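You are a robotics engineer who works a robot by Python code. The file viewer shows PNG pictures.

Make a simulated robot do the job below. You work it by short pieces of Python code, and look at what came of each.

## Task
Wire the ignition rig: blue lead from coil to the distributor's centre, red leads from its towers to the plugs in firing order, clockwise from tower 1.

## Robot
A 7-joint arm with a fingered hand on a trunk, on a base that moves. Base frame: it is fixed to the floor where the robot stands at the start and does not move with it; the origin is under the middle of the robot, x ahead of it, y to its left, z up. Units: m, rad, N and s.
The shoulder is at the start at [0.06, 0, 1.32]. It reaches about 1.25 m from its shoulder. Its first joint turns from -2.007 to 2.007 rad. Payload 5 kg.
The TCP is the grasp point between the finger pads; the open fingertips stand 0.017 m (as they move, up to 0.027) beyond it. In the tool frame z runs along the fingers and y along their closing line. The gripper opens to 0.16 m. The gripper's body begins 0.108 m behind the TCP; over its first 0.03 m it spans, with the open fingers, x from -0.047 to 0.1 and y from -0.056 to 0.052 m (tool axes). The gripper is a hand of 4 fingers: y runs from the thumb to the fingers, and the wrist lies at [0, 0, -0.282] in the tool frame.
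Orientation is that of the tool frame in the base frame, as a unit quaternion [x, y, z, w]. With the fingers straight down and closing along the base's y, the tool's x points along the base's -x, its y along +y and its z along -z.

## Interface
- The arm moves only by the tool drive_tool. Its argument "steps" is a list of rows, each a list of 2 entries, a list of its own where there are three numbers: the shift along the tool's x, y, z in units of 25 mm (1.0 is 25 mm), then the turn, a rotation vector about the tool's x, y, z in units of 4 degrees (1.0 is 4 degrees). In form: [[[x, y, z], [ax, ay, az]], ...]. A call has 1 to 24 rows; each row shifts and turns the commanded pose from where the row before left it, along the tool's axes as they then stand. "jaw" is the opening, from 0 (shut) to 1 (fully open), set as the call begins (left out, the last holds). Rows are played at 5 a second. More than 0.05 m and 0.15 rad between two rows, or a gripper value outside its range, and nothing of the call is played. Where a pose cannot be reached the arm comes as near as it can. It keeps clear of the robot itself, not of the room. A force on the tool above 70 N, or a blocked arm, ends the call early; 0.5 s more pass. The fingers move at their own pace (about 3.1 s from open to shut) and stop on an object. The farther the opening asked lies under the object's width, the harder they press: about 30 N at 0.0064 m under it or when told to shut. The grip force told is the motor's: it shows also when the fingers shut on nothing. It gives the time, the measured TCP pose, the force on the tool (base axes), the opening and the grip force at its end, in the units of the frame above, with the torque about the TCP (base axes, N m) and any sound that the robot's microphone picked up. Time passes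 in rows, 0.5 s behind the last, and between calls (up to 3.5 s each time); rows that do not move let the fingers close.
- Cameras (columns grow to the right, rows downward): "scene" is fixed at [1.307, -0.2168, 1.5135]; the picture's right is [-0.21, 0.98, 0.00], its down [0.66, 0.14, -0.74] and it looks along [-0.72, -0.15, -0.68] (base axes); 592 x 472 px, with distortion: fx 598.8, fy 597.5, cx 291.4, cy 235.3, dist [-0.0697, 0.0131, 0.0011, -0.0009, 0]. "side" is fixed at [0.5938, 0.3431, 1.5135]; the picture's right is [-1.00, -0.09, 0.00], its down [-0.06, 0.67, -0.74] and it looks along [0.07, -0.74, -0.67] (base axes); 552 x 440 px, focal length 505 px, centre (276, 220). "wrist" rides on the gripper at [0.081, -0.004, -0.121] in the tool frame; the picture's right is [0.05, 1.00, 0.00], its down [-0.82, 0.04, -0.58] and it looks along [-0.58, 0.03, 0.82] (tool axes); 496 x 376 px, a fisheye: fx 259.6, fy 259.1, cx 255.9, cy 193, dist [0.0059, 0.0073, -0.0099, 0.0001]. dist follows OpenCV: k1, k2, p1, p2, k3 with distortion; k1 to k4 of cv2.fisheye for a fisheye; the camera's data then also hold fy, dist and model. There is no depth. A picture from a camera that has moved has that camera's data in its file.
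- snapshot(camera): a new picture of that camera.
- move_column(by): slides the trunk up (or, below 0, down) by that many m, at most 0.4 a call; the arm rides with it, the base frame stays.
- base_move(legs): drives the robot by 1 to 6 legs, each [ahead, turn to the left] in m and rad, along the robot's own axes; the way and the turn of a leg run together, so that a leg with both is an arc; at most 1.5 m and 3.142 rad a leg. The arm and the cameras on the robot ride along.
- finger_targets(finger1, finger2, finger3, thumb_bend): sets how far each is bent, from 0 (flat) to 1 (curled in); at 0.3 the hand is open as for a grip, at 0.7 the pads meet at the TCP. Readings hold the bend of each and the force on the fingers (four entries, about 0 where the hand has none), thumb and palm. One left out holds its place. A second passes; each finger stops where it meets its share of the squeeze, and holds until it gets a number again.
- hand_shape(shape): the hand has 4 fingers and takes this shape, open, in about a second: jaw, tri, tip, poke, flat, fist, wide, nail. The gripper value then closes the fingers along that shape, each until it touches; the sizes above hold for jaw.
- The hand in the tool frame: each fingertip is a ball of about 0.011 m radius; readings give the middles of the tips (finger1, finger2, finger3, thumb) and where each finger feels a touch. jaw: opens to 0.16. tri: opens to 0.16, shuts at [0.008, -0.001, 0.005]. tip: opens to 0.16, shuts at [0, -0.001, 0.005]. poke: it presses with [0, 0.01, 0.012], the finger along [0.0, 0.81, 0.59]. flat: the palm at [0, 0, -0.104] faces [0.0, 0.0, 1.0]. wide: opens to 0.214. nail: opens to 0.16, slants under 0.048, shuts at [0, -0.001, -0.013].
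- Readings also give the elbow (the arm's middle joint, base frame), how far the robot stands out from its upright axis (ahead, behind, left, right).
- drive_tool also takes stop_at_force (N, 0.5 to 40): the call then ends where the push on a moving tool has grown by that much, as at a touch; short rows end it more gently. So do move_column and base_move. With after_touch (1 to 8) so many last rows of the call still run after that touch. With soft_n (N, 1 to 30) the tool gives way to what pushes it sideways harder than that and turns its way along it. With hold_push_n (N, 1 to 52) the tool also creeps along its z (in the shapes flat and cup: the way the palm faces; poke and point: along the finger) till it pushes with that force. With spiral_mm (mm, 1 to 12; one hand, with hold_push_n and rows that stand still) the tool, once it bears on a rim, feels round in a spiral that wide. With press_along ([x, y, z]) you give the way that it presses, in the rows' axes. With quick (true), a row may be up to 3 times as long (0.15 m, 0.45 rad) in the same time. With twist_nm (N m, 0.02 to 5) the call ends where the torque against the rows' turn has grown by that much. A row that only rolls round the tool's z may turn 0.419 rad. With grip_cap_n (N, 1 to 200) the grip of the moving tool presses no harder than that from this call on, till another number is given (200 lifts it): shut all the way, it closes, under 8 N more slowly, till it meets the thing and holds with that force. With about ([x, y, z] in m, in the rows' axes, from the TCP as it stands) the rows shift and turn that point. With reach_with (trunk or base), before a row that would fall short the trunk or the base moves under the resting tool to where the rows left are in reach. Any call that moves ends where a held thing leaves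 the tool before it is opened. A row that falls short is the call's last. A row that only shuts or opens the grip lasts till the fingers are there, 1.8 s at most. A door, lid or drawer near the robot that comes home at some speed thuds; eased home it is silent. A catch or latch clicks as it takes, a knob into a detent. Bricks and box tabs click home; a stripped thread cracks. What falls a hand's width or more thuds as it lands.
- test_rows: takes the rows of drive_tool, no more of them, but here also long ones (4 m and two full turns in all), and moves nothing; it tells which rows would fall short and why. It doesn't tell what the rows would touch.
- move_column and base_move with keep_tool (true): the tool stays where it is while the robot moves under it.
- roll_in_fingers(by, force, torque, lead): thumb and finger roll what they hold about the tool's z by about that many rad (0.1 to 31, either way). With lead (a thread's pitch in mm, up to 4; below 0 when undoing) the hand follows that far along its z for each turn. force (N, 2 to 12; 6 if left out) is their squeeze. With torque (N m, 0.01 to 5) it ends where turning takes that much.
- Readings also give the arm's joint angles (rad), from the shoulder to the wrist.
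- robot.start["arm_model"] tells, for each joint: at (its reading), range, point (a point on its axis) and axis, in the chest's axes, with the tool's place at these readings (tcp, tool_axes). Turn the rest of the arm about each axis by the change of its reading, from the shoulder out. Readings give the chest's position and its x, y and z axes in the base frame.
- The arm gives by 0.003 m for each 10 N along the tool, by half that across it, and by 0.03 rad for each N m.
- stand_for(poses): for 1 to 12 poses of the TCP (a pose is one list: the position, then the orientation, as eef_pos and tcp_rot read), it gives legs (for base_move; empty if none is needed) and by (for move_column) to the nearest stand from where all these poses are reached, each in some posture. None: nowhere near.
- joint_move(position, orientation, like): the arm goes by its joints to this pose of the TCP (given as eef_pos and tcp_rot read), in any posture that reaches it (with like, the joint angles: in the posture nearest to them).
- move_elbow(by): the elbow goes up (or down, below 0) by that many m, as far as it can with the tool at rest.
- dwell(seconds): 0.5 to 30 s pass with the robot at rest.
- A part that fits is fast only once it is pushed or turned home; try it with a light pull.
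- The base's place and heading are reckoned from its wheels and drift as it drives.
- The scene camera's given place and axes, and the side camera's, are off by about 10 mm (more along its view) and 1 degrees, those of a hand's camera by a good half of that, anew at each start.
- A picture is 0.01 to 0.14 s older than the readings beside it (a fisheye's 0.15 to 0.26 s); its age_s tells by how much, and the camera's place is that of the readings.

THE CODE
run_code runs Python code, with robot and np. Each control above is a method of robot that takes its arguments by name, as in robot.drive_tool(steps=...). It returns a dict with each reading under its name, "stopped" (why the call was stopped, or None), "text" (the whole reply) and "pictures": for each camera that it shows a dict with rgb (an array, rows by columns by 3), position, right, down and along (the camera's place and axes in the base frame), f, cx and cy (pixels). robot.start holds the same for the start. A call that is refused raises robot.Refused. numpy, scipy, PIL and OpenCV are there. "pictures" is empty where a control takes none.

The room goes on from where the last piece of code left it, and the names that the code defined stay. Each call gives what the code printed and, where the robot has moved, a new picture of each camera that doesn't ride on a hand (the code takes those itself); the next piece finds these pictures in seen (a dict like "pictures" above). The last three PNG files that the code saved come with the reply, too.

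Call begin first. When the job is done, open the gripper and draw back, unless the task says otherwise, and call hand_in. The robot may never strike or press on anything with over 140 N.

Request:
begin()

```text
The code runs in /workdir/runs/start0.
clock: 0.0
eef_pos: [0.4759, -0.4258, 1.0817]
tcp_rot: [0.0, 1.0, 0.0, 0.0]
contact_force: [-0.1, -0.5, 0.7]
ft_torque: [-0.01, -0.01, -0.01]
opening: 0.1599
finger_force: 0.2
shape: jaw
bend: [0.3, 0.3, 0.3, 0.3]
finger forces: [0.1, 0.1, 0.1, 0.0, 0.0, 0.0]
fingertips: [[0.0299, 0.09, 0.007], [-0.0002, 0.089, 0.0069], [-0.0293, 0.09, 0.0078], [0.0005, -0.092, 0.0037]]
joint angles: [1.157, 0.604, 0.452, 1.99, -0.426, 0.642, -1.998]
elbow: [0.2076, -0.2815, 1.7074]
trunk travel left (down, up): [-0.675, 0.315]
robot x, y, heading: [-0.0046, 0.0023, -0.001]
stands out: [0.544, 0.31, 0.35, 0.533]
chest position: [-0.0, 0.0005, 1.32]
chest axes: [[1.0, 0.0, 0.0], [0.0, 1.0, 0.0001], [0.0, -0.0001, 1.0]]
at 0 s; pictures: scene, side
```

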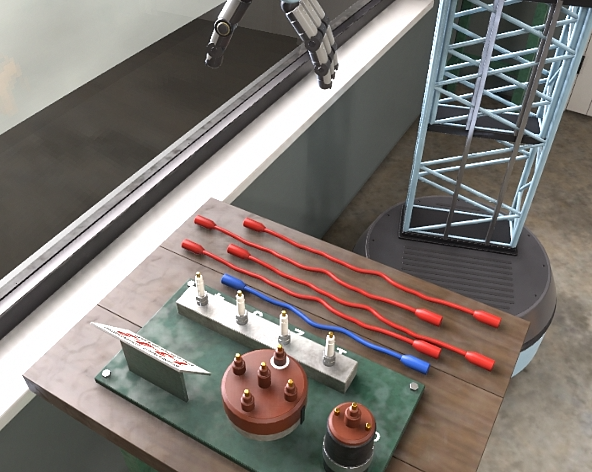

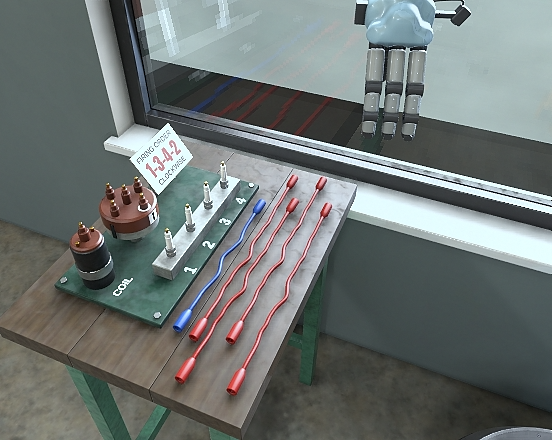

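```python
from PIL import Image
import cv2, json
st=robot.start
print(st.keys())
for k,v in st.items():
    if k not in ('pictures','text'): print(k,v)
for n,p in st['pictures'].items():
    print(n,{k:v for k,v in p.items() if k!='rgb'})
def save(rgb,name,box=None,s=2):
    im=Image.fromarray(np.asarray(rgb).astype(np.uint8))
    if box: im=im.crop(box)
    im=im.resize((int(im.width*s),int(im.height*s)),Image.LANCZOS)
    im.save(name)
save(st['pictures']['scene']['rgb'],'a.png',(60,180,540,472),3)
save(st['pictures']['side']['rgb'],'b.png',(30,100,380,420),3.5)
w=robot.snapshot(camera='wrist')
print(w.keys()); print(w['text'])
p=w['pictures']['wrist'];print({k:v for k,v in p.items() if k!='rgb'})
save(p['rgb'],'c.png',None,2)
```

```text
dict_keys(['stopped', 'text', 'clock', 'eef_pos', 'tcp_rot', 'contact_force', 'ft_torque', 'opening', 'finger_force', 'shape', 'bend', 'finger forces', 'fingertips', 'joint angles', 'elbow', 'trunk travel left (down, up)', 'robot x, y, heading', 'stands out', 'chest position', 'chest axes', 'pictures', 'arm_model'])
stopped None
clock 0.0
eef_pos [0.4759, -0.4258, 1.0817]
tcp_rot [0.0, 1.0, 0.0, 0.0]
contact_force [-0.1, -0.5, 0.7]
ft_torque [-0.01, -0.01, -0.01]
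opening 0.1599
finger_force 0.2
shape jaw
bend [0.3, 0.3, 0.3, 0.3]
finger forces [0.1, 0.1, 0.1, 0.0, 0.0, 0.0]
fingertips [[0.0299, 0.09, 0.007], [-0.0002, 0.089, 0.0069], [-0.0293, 0.09, 0.0078], [0.0005, -0.092, 0.0037]]
joint angles [1.157, 0.604, 0.452, 1.99, -0.426, 0.642, -1.998]
elbow [0.2076, -0.2815, 1.7074]
trunk travel left (down, up) [-0.675, 0.315]
robot x, y, heading [-0.0046, 0.0023, -0.001]
stands out [0.544, 0.31, 0.35, 0.533]
chest position [-0.0, 0.0005, 1.32]
chest axes [[1.0, 0.0, 0.0], [0.0, 1.0, 0.0001], [0.0, -0.0001, 1.0]]
arm_model {'at': [1.15803, 0.60371, 0.45239, 1.9888, -0.42638, 0.64176, -1.99893], 'range': [[-1.95477, 1.95477], [-0.31416, 2.70526], [-2.56563, 2.56563], [0.03491, 2.56563], [-2.86234, 2.86234], [-2.00713, 2.00713], [-3.00197, 3.00197]], 'point': [[0.0599, 0.0002, -0.0999], [0.0599, 0.0002, 0.0001], [0.094, -0.0777, 0.1234], [0.2037, -0.2811, 0.389], [0.3053, -0.3471, 0.2945], [0.4761, -0.425, 0.0436], [0.4761, -0.4249, -0.0264]], 'axis': [[0.0, -0.0001, -1.0], [0.916, 0.4012, 0.0], [0.2277, -0.5199, 0.8233], [0.6795, 0.6905, 0.2481], [0.545, -0.2485, -0.8008], [0.4155, 0.9096, 0.0005], [0.0006, 0.0002, -1.0]], 'slides': [False, False, False, False, False, False, False], 'tcp': [0.4763, -0.4249, -0.2382], 'tool_axes': [[-1.0, 0.0003, -0.0006], [0.0003, 1.0, 0.0002], [0.0006, 0.0002, -1.0]]}
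scene {'position': array([ 1.307 , -0.2168,  1.5135]), 'right': array([-0.2098,  0.9777,  0.    ]), 'down': array([ 0.6601,  0.1417, -0.7377]), 'along': array([-0.7212, -0.1548, -0.6752]), 'f': 598.8, 'cx': 291.4, 'cy': 235.3, 'fy': 597.5, 'dist': array([-0.0697,  0.0131,  0.0011, -0.0009,  0.    ]), 'model': 'radial', 'age_s': 0.101}
wrist {'position': array([ 0.3953, -0.4285,  1.202 ]), 'right': array([-0.0504,  0.9987,  0.0012]), 'down': array([0.8159, 0.0405, 0.5768]), 'along': array([ 0.576 ,  0.03  , -0.8169]), 'f': 259.6, 'cx': 255.9, 'cy': 193.0, 'fy': 259.1, 'dist': array([ 0.0059,  0.0073, -0.0099,  0.0001]), 'model': 'fisheye', 'age_s': 0.196}
side {'position': array([0.5938, 0.3431, 1.5135]), 'right': array([-0.9958, -0.0911,  0.    ]), 'down': array([-0.0613,  0.6705, -0.7394]), 'along': array([ 0.0673, -0.7363, -0.6733]), 'f': 504.6, 'cx': 276.0, 'cy': 220.0, 'age_s': 0.069}
dict_keys(['stopped', 'text', 'taken', 'pictures'])
taken
{'position': array([ 0.3953, -0.4285,  1.202 ]), 'right': array([-0.0504,  0.9987,  0.0012]), 'down': array([0.8159, 0.0405, 0.5768]), 'along': array([ 0.576 ,  0.03  , -0.8169]), 'f': 259.6, 'cx': 255.9, 'cy': 193.0, 'fy': 259.1, 'dist': array([ 0.0059,  0.0073, -0.0099,  0.0001]), 'model': 'fisheye', 'age_s': 0.196}
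at 0 s; pictures: a.png, b.png, c.png
```

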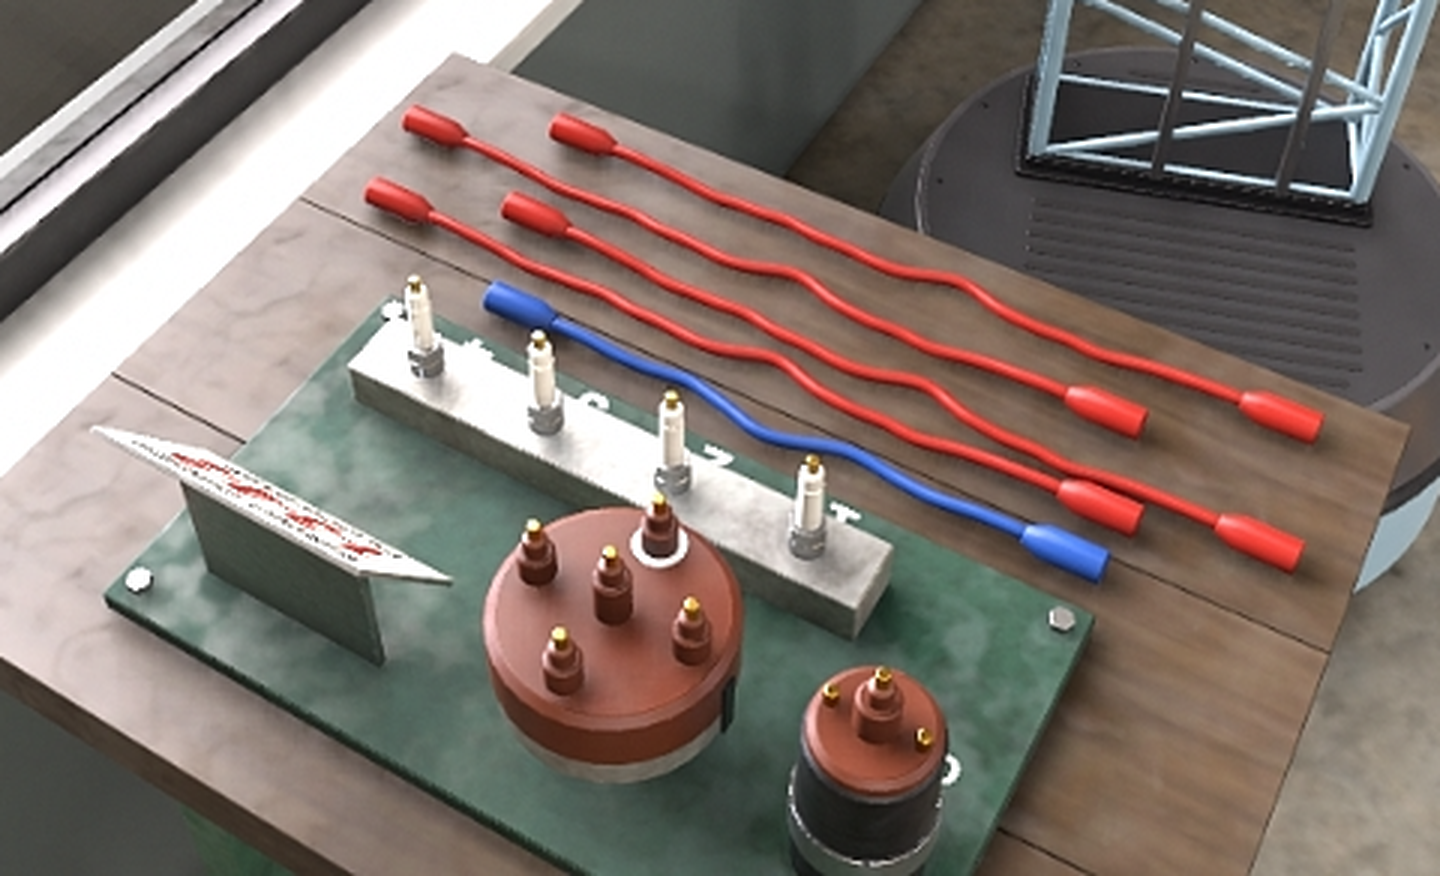

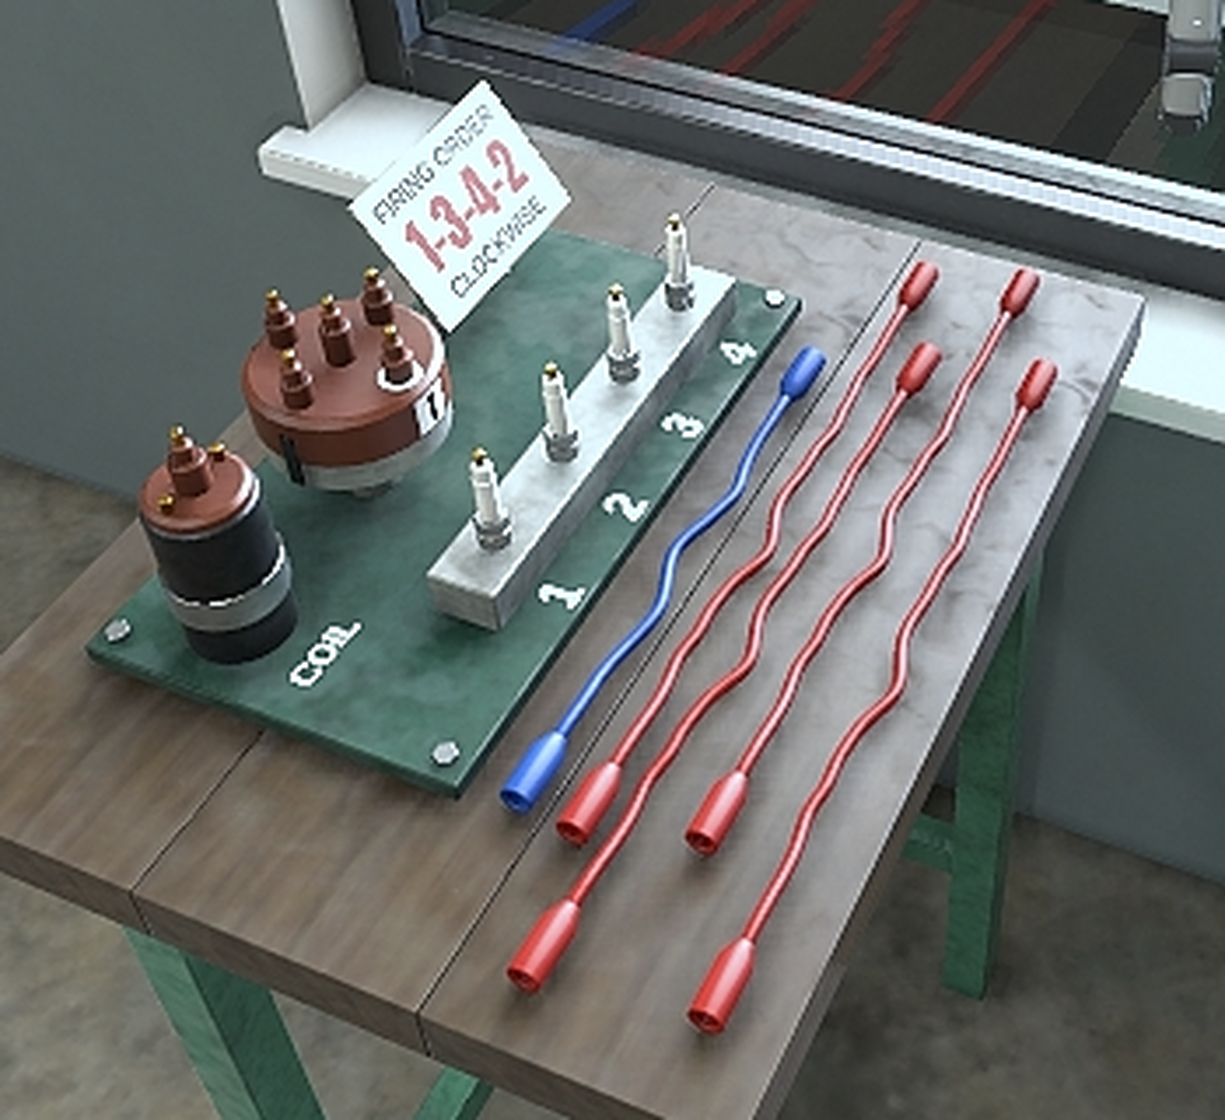

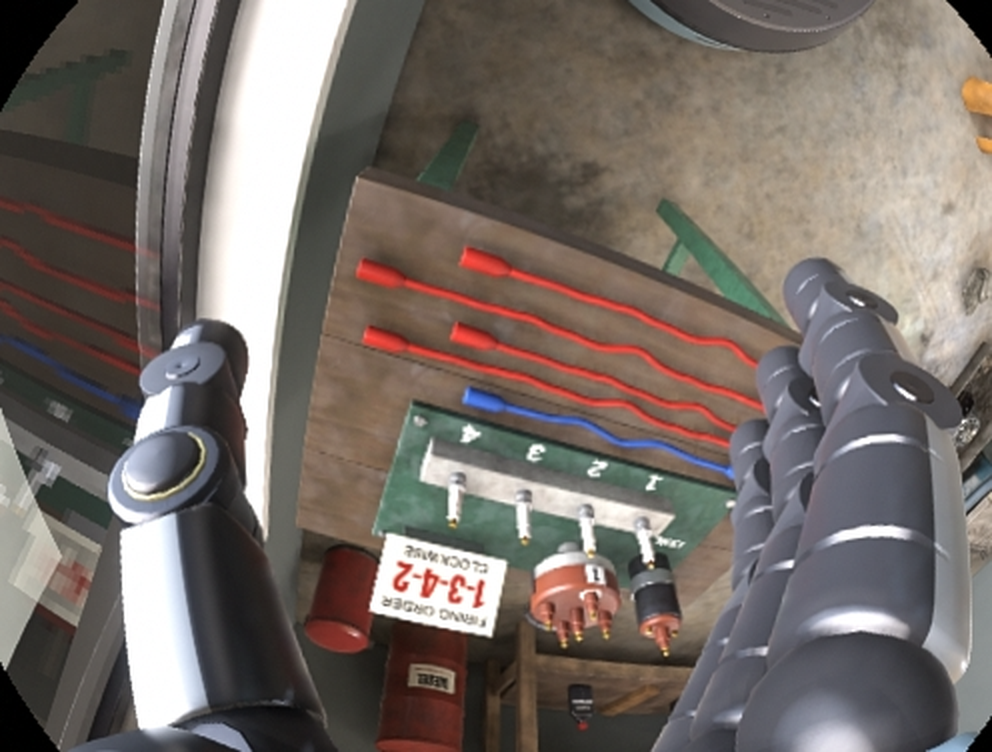

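```python
from scipy.spatial.transform import Rotation as Rot
from scipy.optimize import least_squares
np.set_printoptions(precision=4,suppress=True,linewidth=160)
def camR(c):
    R=np.array([c['right'],c['down'],c['along']],float).T
    u,s,vt=np.linalg.svd(R); return u@vt
def projc(c,X):
    X=np.atleast_2d(X); x=X[:,0]/X[:,2]; y=X[:,1]/X[:,2]
    m=c.get('model'); f=c['f']; fy=c.get('fy',f)
    if m=='fisheye':
        r=np.hypot(X[:,0],X[:,1]); th=np.arctan2(r,X[:,2]); k=c['dist']
        td=th*(1+k[0]*th**2+k[1]*th**4+k[2]*th**6+k[3]*th**8)
        x=X[:,0]/np.maximum(r,1e-12)*td; y=X[:,1]/np.maximum(r,1e-12)*td
    elif m=='radial':
        k1,k2,p1,p2,k3=c['dist']; r2=x*x+y*y; d=1+k1*r2+k2*r2**2+k3*r2**3
        x,y=x*d+2*p1*x*y+p2*(r2+2*x*x), y*d+p1*(r2+2*y*y)+2*p2*x*y
    return np.stack([f*x+c['cx'],fy*y+c['cy']],1)
def proj(c,P):
    return projc(c,(np.atleast_2d(P)-c['position'])@camR(c))
def rayc(c,uv):
    m=c.get('model'); f=c['f']; fy=c.get('fy',f)
    x=(uv[0]-c['cx'])/f; y=(uv[1]-c['cy'])/fy
    if m=='fisheye':
        td=np.hypot(x,y); th=td; k=c['dist']
        for i in range(20): th=td/(1+k[0]*th**2+k[1]*th**4+k[2]*th**6+k[3]*th**8)
        return np.array([x/max(td,1e-12)*np.sin(th),y/max(td,1e-12)*np.sin(th),np.cos(th)])
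    if m=='radial':
        K=np.array([[f,0,c['cx']],[0,fy,c['cy']],[0,0,1]])
        x,y=cv2.undistortPoints(np.array([[uv]],float),K,np.array(c['dist'])).ravel()
    d=np.array([x,y,1.]); return d/np.linalg.norm(d)
def ray(c,uv): return camR(c)@rayc(c,uv)
def tri(obs):
    A=np.zeros((3,3));b=np.zeros(3)
    for c,uv in obs:
        d=ray(c,uv); M=np.eye(3)-np.outer(d,d); A+=M;b+=M@c['position']
    P=np.linalg.solve(A,b)
    return P,[float(np.round(np.linalg.norm(proj(c,P)[0]-uv),1)) for c,uv in obs]
def onz(c,uv,z):
    d=ray(c,uv); return c['position']+d*(z-c['position'][2])/d[2]
S0=st['pictures']['scene'];D0=st['pictures']['side'];W0=st['pictures']['wrist']
sa=lambda x,y:(60+x/3-.5,180+y/3-.5)
sb=lambda x,y:(30+x/3.5-.5,100+y/3.5-.5)
pts={'P1':((812,463),(478,456)),'P2':((671,399),(550,370)),'P3':((539,338),(616,291)),'P4':((415,283),(673,220)),
'T1':((659,499),(391,332)),'TC':((610,554),(327,302)),'Ta':((691,605),(289,356)),'Tb':((560,635),(274,297)),'Tc':((533,527),(372,275)),
'coil':((883,676),(177,433)),'boltA':((1061,618),(445,752)),'boltB':((392,311),(775,297)),
'bluemouthL':((1104,567),(517,797)),'blueneckL':((1022,537),(558,735)),'bluemouthR':((488,296),(814,352)),'blueneckR':((557,321),(787,397)),
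'r4L':((1319,428),(707,1020)),'r4R':((553,126),(1046,365)),'tablecorner':((455,53),(1145,297))}
P0={}
for k,(a,b) in pts.items():
    P0[k],e=tri([(S0,sa(*a)),(D0,sb(*b))]);print(k,P0[k],e)
```

```text
P1 [ 0.8392 -0.2674  0.9172] [0.3, 0.2]
P2 [ 0.818  -0.3326  0.9183] [0.0, 0.0]
P3 [ 0.7965 -0.3979  0.9199] [0.6, 0.4]
P4 [ 0.7765 -0.4626  0.9213] [1.0, 0.7]
T1 [ 0.893  -0.3202  0.9482] [0.0, 0.0]
TC [ 0.9277 -0.3308  0.9566] [0.0, 0.0]
Ta [ 0.9379 -0.2976  0.9482] [0.2, 0.1]
Tb [ 0.9608 -0.3416  0.9489] [0.1, 0.1]
Tc [ 0.9162 -0.3645  0.9486] [0.2, 0.1]
coil [ 0.9622 -0.2237  0.9625] [0.6, 0.4]
boltA [ 0.8372 -0.1517  0.834 ] [1.0, 0.8]
boltB [ 0.7255 -0.5011  0.8396] [0.5, 0.4]
bluemouthL [ 0.7998 -0.134   0.8265] [0.4, 0.3]
blueneckL [ 0.7891 -0.1724  0.8247] [0.2, 0.2]
bluemouthR [ 0.6973 -0.4594  0.8319] [1.0, 0.7]
blueneckR [ 0.708  -0.4186  0.8321] [0.4, 0.3]
r4L [ 0.6935 -0.0322  0.8238] [0.8, 0.8]
r4R [ 0.5585 -0.4624  0.8304] [0.6, 0.5]
tablecorner [ 0.4972 -0.5422  0.8233] [0.7, 0.6]
at 0 s; pictures: none, as the robot has not moved
```

```python
last=st
def upd(r):
    global last
    if 'eef_pos' in r: last=r
    return r
def pose(r=None):
    r=r or last
    return np.array(r['eef_pos'],float),Rot.from_quat(r['tcp_rot']).as_matrix()
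def mkrows(p0,R0,p1,R1,dl=0.025,da=0.11,n=None):
    rv=Rot.from_matrix(R0.T@R1).as_rotvec()
    if n is None: n=max(1,int(np.ceil(max(np.linalg.norm(p1-p0)/dl,np.linalg.norm(rv)/da))))
    rows=[];R=R0.copy();dR=Rot.from_rotvec(rv/n).as_matrix()
    for i in range(n):
        s=R.T@(p1-p0)/n
        rows.append([(s/0.025).tolist(),(np.degrees(rv/n)/4).tolist()]);R=R@dR
    return rows
Z=[[0,0,0],[0,0,0]]
def brief(r):
    ks=['clock','eef_pos','contact_force','ft_torque','opening','finger_force','finger forces']
    print(' | '.join(f'{k}:{r.get(k)}' for k in ks),'| stopped:',r['stopped'],'|',{k:v for k,v in r.items() if k not in st and k not in('pictures',)})
def drive(rows,**kw):
    r=upd(robot.drive_tool(steps=rows,**kw));return r
def goto(p1,R1=None,dl=0.025,da=0.11,quiet=False,**kw):
    p0,R0=pose()
    if R1 is None:R1=R0
    rows=mkrows(p0,R0,np.array(p1,float),R1,dl,da)
    for i in range(0,len(rows),24):
        r=drive(rows[i:i+24],**kw)
        if r['stopped']:break
    p,R=pose()
    if not quiet:
        brief(r);print('  err mm',(p-p1)*1000,'deg',np.degrees(Rot.from_matrix(R@R1.T).as_rotvec()),'q',r['joint angles'])
    return r
Rdown=Rot.from_quat([0,1,0,0]).as_matrix()
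def Rz(a): return Rot.from_euler('z',a,degrees=True).as_matrix()
def Ry(a): return Rot.from_euler('y',a,degrees=True).as_matrix()
def Rx(a): return Rot.from_euler('x',a,degrees=True).as_matrix()
shots=[]
def snap(cam='wrist'):
    c=robot.snapshot(camera=cam)['pictures'][cam]
    c['tp'],c['tR']=pose(); c['name']=cam; shots.append(c); c['id']=len(shots)-1
    return c
r=goto([0.62,-0.25,1.08],Rz(-18)@Rdown)
print(r['text']); print(r['pictures'].keys())
ims=[]
for sh in ['tri','tip','nail']:
    r=upd(robot.hand_shape(shape=sh));print(sh,r['fingertips'],r['bend'],r['opening'])
    r=drive([Z]*2,jaw=0.12);r=drive([Z]*2);print(sh,r['fingertips'],r['bend'],r['opening'])
    ims.append((snap('wrist')['rgb'],snap('scene')['rgb'],snap('side')['rgb']))
save(np.hstack([i[0] for i in ims]),'a.png',None,1.3)
save(np.hstack([i[1][:250,200:500] for i in ims]),'b.png',None,2)
save(np.hstack([i[2][:250,130:430] for i in ims]),'c.png',None,2)
```

```text
clock:2.5 | eef_pos:[0.62, -0.2504, 1.0805] | contact_force:[0.2, -0.2, -0.1] | ft_torque:[0.0, -0.01, -0.03] | opening:0.1599 | finger_force:0.1 | finger forces:[0.1, 0.0, 0.0, 0.0, 0.0, 0.1] | stopped: None | {"joints allow a turn about the tool's z of": [5.585, -2.269]}
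  err mm [ 0.  -0.4  0.5] deg [-0.2084  0.149  -0.0584] q [0.702, 0.613, 0.36, 1.943, -0.353, 0.648, -1.372]
clock: 2.5
eef_pos: [0.62, -0.2504, 1.0805]
tcp_rot: [0.157, 0.988, -0.002, -0.001]
contact_force: [0.2, -0.2, -0.1]
ft_torque: [0.0, -0.01, -0.03]
opening: 0.1599
finger_force: 0.1
shape: jaw
bend: [0.3, 0.3, 0.3, 0.3]
finger forces: [0.1, 0.0, 0.0, 0.0, 0.0, 0.1]
fingertips: [[0.0298, 0.0897, 0.0061], [-0.0001, 0.0896, 0.0062], [-0.0304, 0.0902, 0.0057], [0.0005, -0.092, 0.0037]]
joint angles: [0.702, 0.613, 0.36, 1.943, -0.353, 0.648, -1.372]
elbow: [0.3142, -0.1962, 1.7039]
joints allow a turn about the tool's z of: [5.585, -2.269]
trunk travel left (down, up): [-0.675, 0.315]
robot x, y, heading: [-0.0046, 0.0023, -0.001]
stands out: [0.691, 0.31, 0.35, 0.356]
chest position: [-0.0001, 0.0005, 1.32]
chest axes: [[1.0, -0.0001, 0.0], [0.0001, 1.0, 0.0001], [0.0, -0.0001, 1.0]]
dict_keys([])
tri [[0.0298, 0.0897, 0.0061], [-0.0001, 0.0896, 0.0062], [-0.0304, 0.1213, -0.0117], [0.0005, -0.0921, 0.0043]] [0.3, 0.3, 0.03, 0.29] 0.1599
tri [[0.0298, 0.0199, 0.0068], [-0.0002, 0.0199, 0.0073], [-0.0304, 0.1191, -0.0089], [-0.0004, -0.0218, 0.0039]] [0.65, 0.65, 0.05, 0.65] 0.0194
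tip [[0.0299, 0.1149, -0.007], [0.0002, 0.0892, 0.0065], [-0.0304, 0.1191, -0.0089], [0.0001, -0.0883, 0.0068]] [0.11, 0.31, 0.05, 0.32] 0.1595
tip [[0.0298, 0.1228, -0.0143], [0.0002, 0.0198, 0.0061], [-0.0294, 0.124, -0.0146], [0.0002, -0.0211, 0.0039]] [0.02, 0.65, 0.02, 0.65] 0.0201
nail [[0.0298, 0.1228, -0.0143], [0.0005, 0.0893, 0.0068], [-0.0294, 0.124, -0.0146], [-0.0001, -0.0879, 0.0068]] [0.02, 0.3, 0.02, 0.31] 0.1599
nail [[0.0291, 0.1251, -0.0153], [-0.0004, 0.0195, -0.0117], [-0.0294, 0.1241, -0.0151], [-0.0002, -0.0232, -0.0139]] [0.02, 0.71, 0.02, 0.56] 0.0189
at 18 s; pictures: scene, side, a.png, b.png, c.png
```

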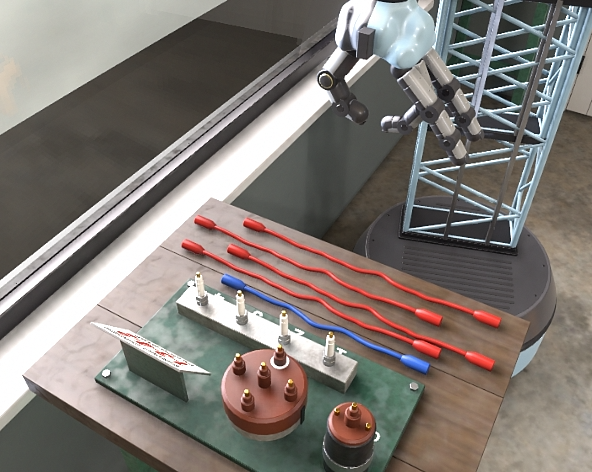

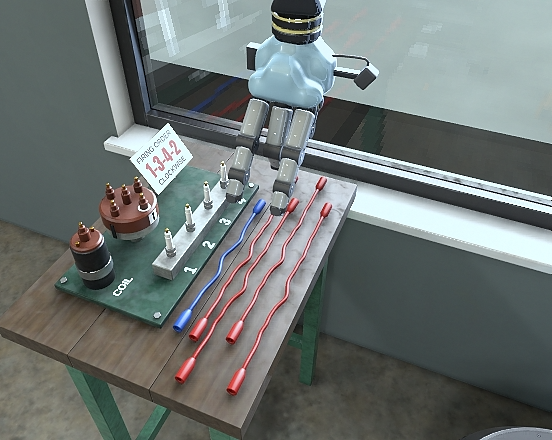

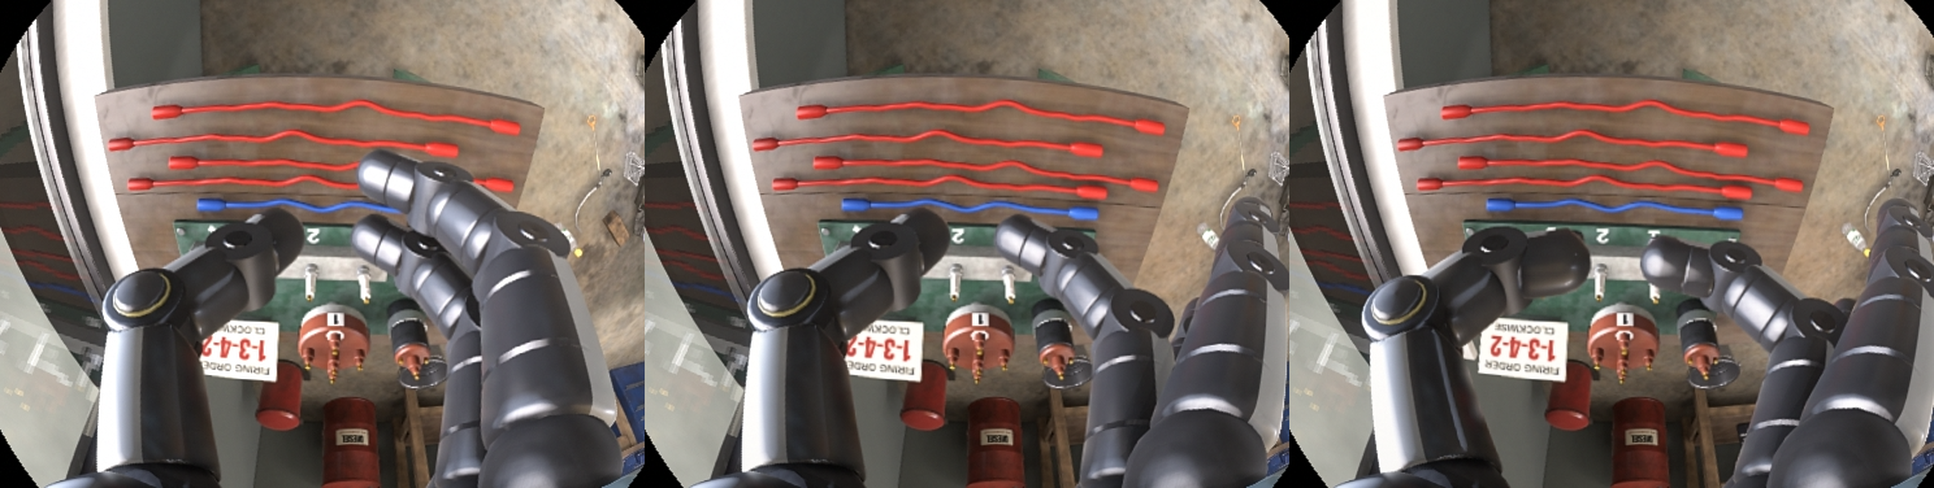

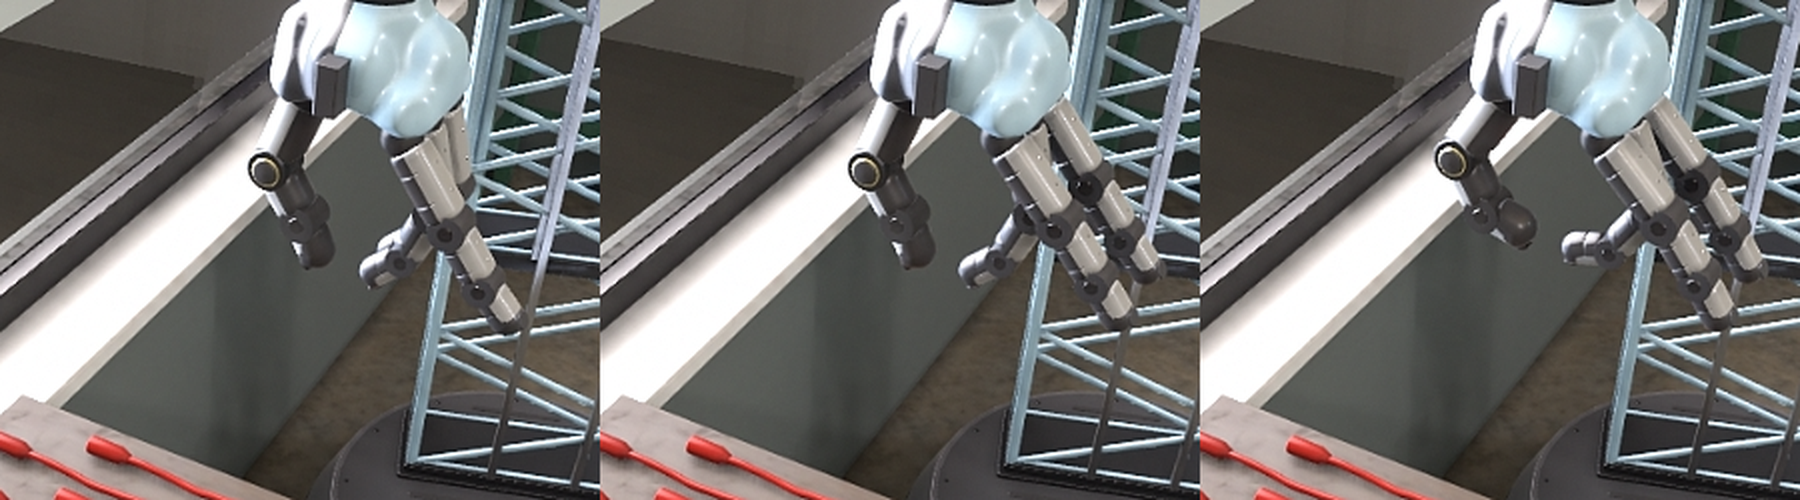

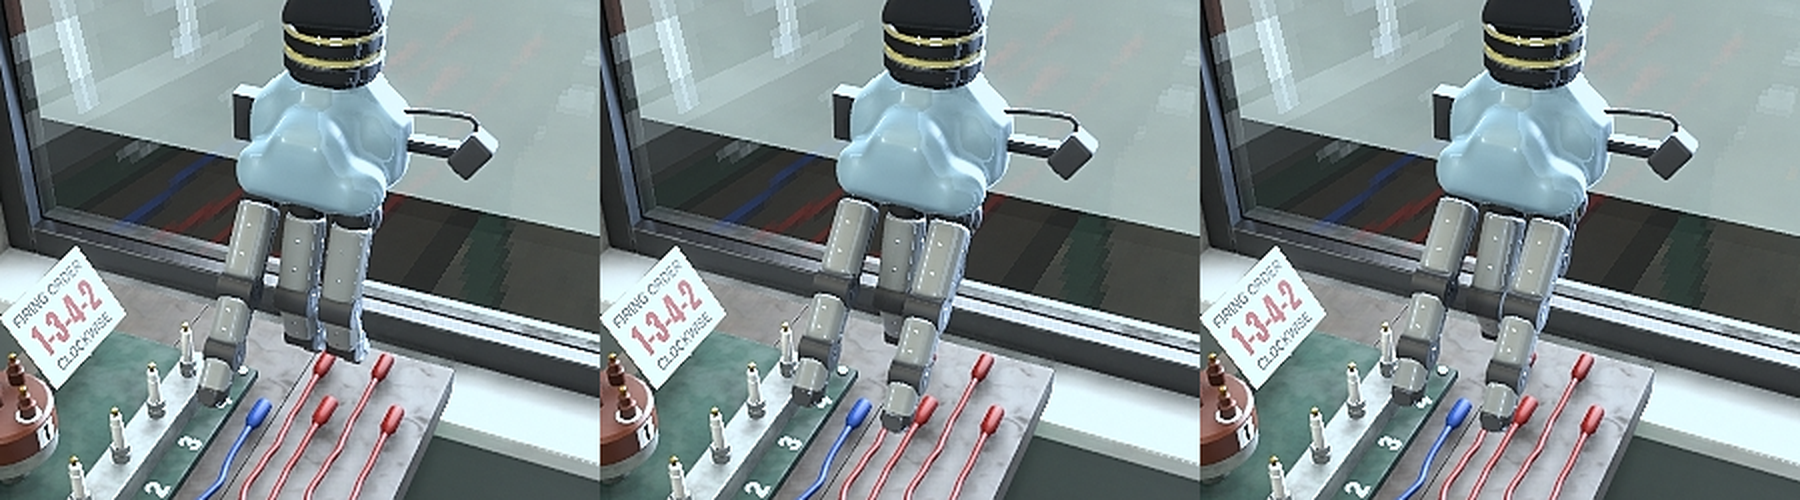

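```python
for k,(a,b) in {'sTL':((360,573),(350,208)),'sTR':((91,428),(484,82)),'sBL':((452,580),(447,332))}.items():
    P0[k],e=tri([(S0,sa(*a)),(D0,sb(*b))]);print(k,P0[k],e)
upd(robot.hand_shape(shape='tip'))
def RT(yaw,tilt,roll=0):
    # tool z leans 'tilt' deg from straight down towards heading 'yaw'; camera (+x) on the low/back side
    return Rz(yaw)@Rx(roll)@Ry(-tilt)@Rdown
print(RT(0,45))
cal=[]
for p,R in [([0.80,-0.28,1.06],RT(-18,0)),([0.92,-0.30,1.05],RT(-18,0)),([0.88,-0.31,1.05],RT(-18,30)),([0.90,-0.29,1.05],RT(-60,25)),([0.88,-0.30,1.05],RT(15,20))]:
    t=robot.test_rows(steps=mkrows(*pose(),np.array(p),R,n=4));print(t['text'])
```

```text
sTL [ 0.9478 -0.4241  0.9459] [1.2, 0.7]
sTR [ 0.9057 -0.5549  0.9478] [1.4, 0.8]
sBL [ 0.8997 -0.4091  0.8754] [0.3, 0.2]
[[-0.7071  0.      0.7071]
 [ 0.      1.      0.    ]
 [-0.7071  0.     -0.7071]]
every row is in reach
fingertips at the last pose, as now bent (base frame): [[0.811, -0.151, 1.075], [0.828, -0.194, 1.054], [0.867, -0.17, 1.075], [0.773, -0.363, 1.054]]
every row is in reach
fingertips at the last pose, as now bent (base frame): [[0.931, -0.171, 1.066], [0.948, -0.214, 1.044], [0.988, -0.19, 1.066], [0.893, -0.383, 1.045]]
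every row is in reach
fingertips at the last pose, as now bent (base frame): [[0.887, -0.179, 1.049], [0.911, -0.225, 1.045], [0.936, -0.196, 1.079], [0.856, -0.394, 1.045]]
every row is in reach
fingertips at the last pose, as now bent (base frame): [[0.992, -0.197, 1.052], [0.979, -0.246, 1.045], [1.018, -0.245, 1.077], [0.825, -0.335, 1.045]]
every row is in reach
fingertips at the last pose, as now bent (base frame): [[0.816, -0.187, 1.054], [0.86, -0.212, 1.045], [0.871, -0.173, 1.075], [0.906, -0.384, 1.045]]
at 19 s; pictures: scene, side
```

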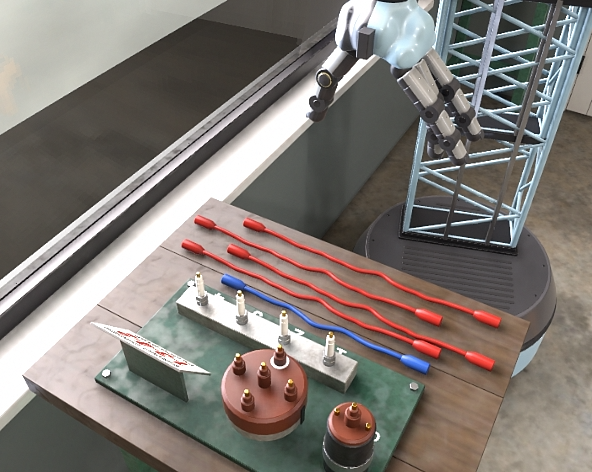

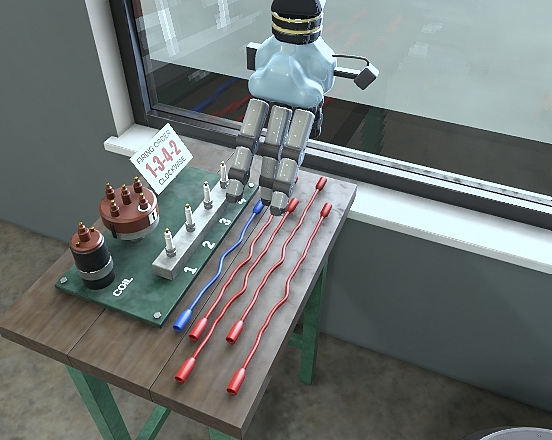

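```python
cal=[]
for p,R in [([0.80,-0.28,1.04],RT(-18,0)),([0.92,-0.30,1.04],RT(-18,0)),([0.90,-0.31,1.04],RT(-18,30)),([0.93,-0.31,1.04],RT(-70,25)),([0.88,-0.30,1.04],RT(15,20)),([0.82,-0.36,1.02],RT(-18,20))]:
    goto(p,R);robot.dwell(seconds=0.6);upd(robot.dwell(seconds=0.5));cal.append(snap())
save(np.hstack([c['rgb'] for c in cal[:2]]),'a.png',None,2)
save(np.hstack([c['rgb'] for c in cal[2:4]]),'b.png',None,2)
save(np.hstack([c['rgb'] for c in cal[4:]]),'c.png',None,2)
for c in cal:
    print(c['tR'].T@(c['position']-c['tp']),(c['tR'].T@camR(c))[:,2])
```

```text
clock:20.6 | eef_pos:[0.8018, -0.2785, 1.0402] | contact_force:[-0.4, -1.0, 0.7] | ft_torque:[0.01, -0.01, -0.01] | opening:0.16 | finger_force:0.1 | finger forces:[0.1, 0.1, 0.0, 0.0, 0.1, 0.0] | stopped: None | {"joints allow a turn about the tool's z of": [5.236, -1.92]}
  err mm [1.8 1.5 0.2] deg [0.     0.     0.0547] q [0.571, 0.932, 0.344, 1.393, -0.356, 0.878, -1.382]
clock:23.2 | eef_pos:[0.9194, -0.2996, 1.0389] | contact_force:[-0.1, 0.5, -0.2] | ft_torque:[-0.02, 0.01, -0.02] | opening:0.16 | finger_force:0.1 | finger forces:[0.0, 0.0, 0.0, 0.0, 0.0, 0.0] | stopped: None | {"joints allow a turn about the tool's z of": [4.887, -1.745]}
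  err mm [-0.6  0.4 -1.1] deg [0.2442 0.0773 0.0547] q [0.469, 1.189, 0.344, 0.843, -0.344, 1.159, -1.45]
clock:26.3 | eef_pos:[0.9, -0.3104, 1.0416] | contact_force:[0.1, 0.3, -0.5] | ft_torque:[0.01, 0.01, -0.01] | opening:0.16 | finger_force:0.1 | finger forces:[0.0, 0.2, 0.1, 0.0, 0.0, 0.0] | stopped: None | {"joints allow a turn about the tool's z of": [5.585, -2.269]}
  err mm [ 0.  -0.4  1.6] deg [0.1631 0.1861 0.1734] q [0.494, 0.902, 0.199, 1.518, -0.468, 0.232, -1.241]
clock:30.3 | eef_pos:[0.9299, -0.3106, 1.0397] | contact_force:[-0.3, 0.0, -0.8] | ft_torque:[-0.01, 0.02, 0.02] | opening:0.16 | finger_force:0.0 | finger forces:[0.0, 0.0, 0.0, 0.1, 0.1, 0.1] | stopped: None | {"joints allow a turn about the tool's z of": [4.014, -2.967]}
  err mm [-0.1 -0.6 -0.3] deg [-0.1773 -0.1306 -0.1337] q [0.086, 1.07, -0.284, 1.15, -0.192, 0.717, -0.41]
clock:35.2 | eef_pos:[0.8787, -0.3008, 1.0409] | contact_force:[0.7, 0.9, 0.1] | ft_torque:[-0.01, 0.0, 0.0] | opening:0.16 | finger_force:0.0 | finger forces:[0.0, 0.0, 0.0, 0.0, 0.0, 0.0] | stopped: None | {"joints allow a turn about the tool's z of": [5.934, -1.396]}
  err mm [-1.3 -0.8  0.9] deg [-0.1771 -0.0125 -0.0876] q [0.759, 1.012, 0.572, 1.384, -0.445, 0.595, -1.984]
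clock:38.0 | eef_pos:[0.8213, -0.3576, 1.0198] | contact_force:[1.0, 0.5, 0.0] | ft_torque:[-0.02, -0.02, 0.01] | opening:0.16 | finger_force:0.2 | finger forces:[0.0, 0.1, 0.0, 0.0, 0.1, 0.1] | stopped: None | {"joints allow a turn about the tool's z of": [5.585, -2.094]}
  err mm [ 1.3  2.4 -0.2] deg [ 0.3242 -0.1009  0.1872] q [0.632, 0.897, 0.258, 1.552, -0.358, 0.386, -1.45]
[ 0.08   -0.0037 -0.1199] [-0.5763  0.0282  0.8168]
[ 0.0797 -0.0025 -0.12  ] [-0.5764  0.0296  0.8166]
[ 0.0812 -0.0017 -0.1203] [-0.5767  0.0301  0.8164]
[ 0.0808 -0.0024 -0.121 ] [-0.5768  0.0259  0.8165]
[ 0.0788 -0.0037 -0.118 ] [-0.5768  0.0307  0.8163]
[ 0.0815 -0.0042 -0.1189] [-0.5771  0.0288  0.8162]
at 39 s; pictures: scene, side, a.png, b.png, c.png
```

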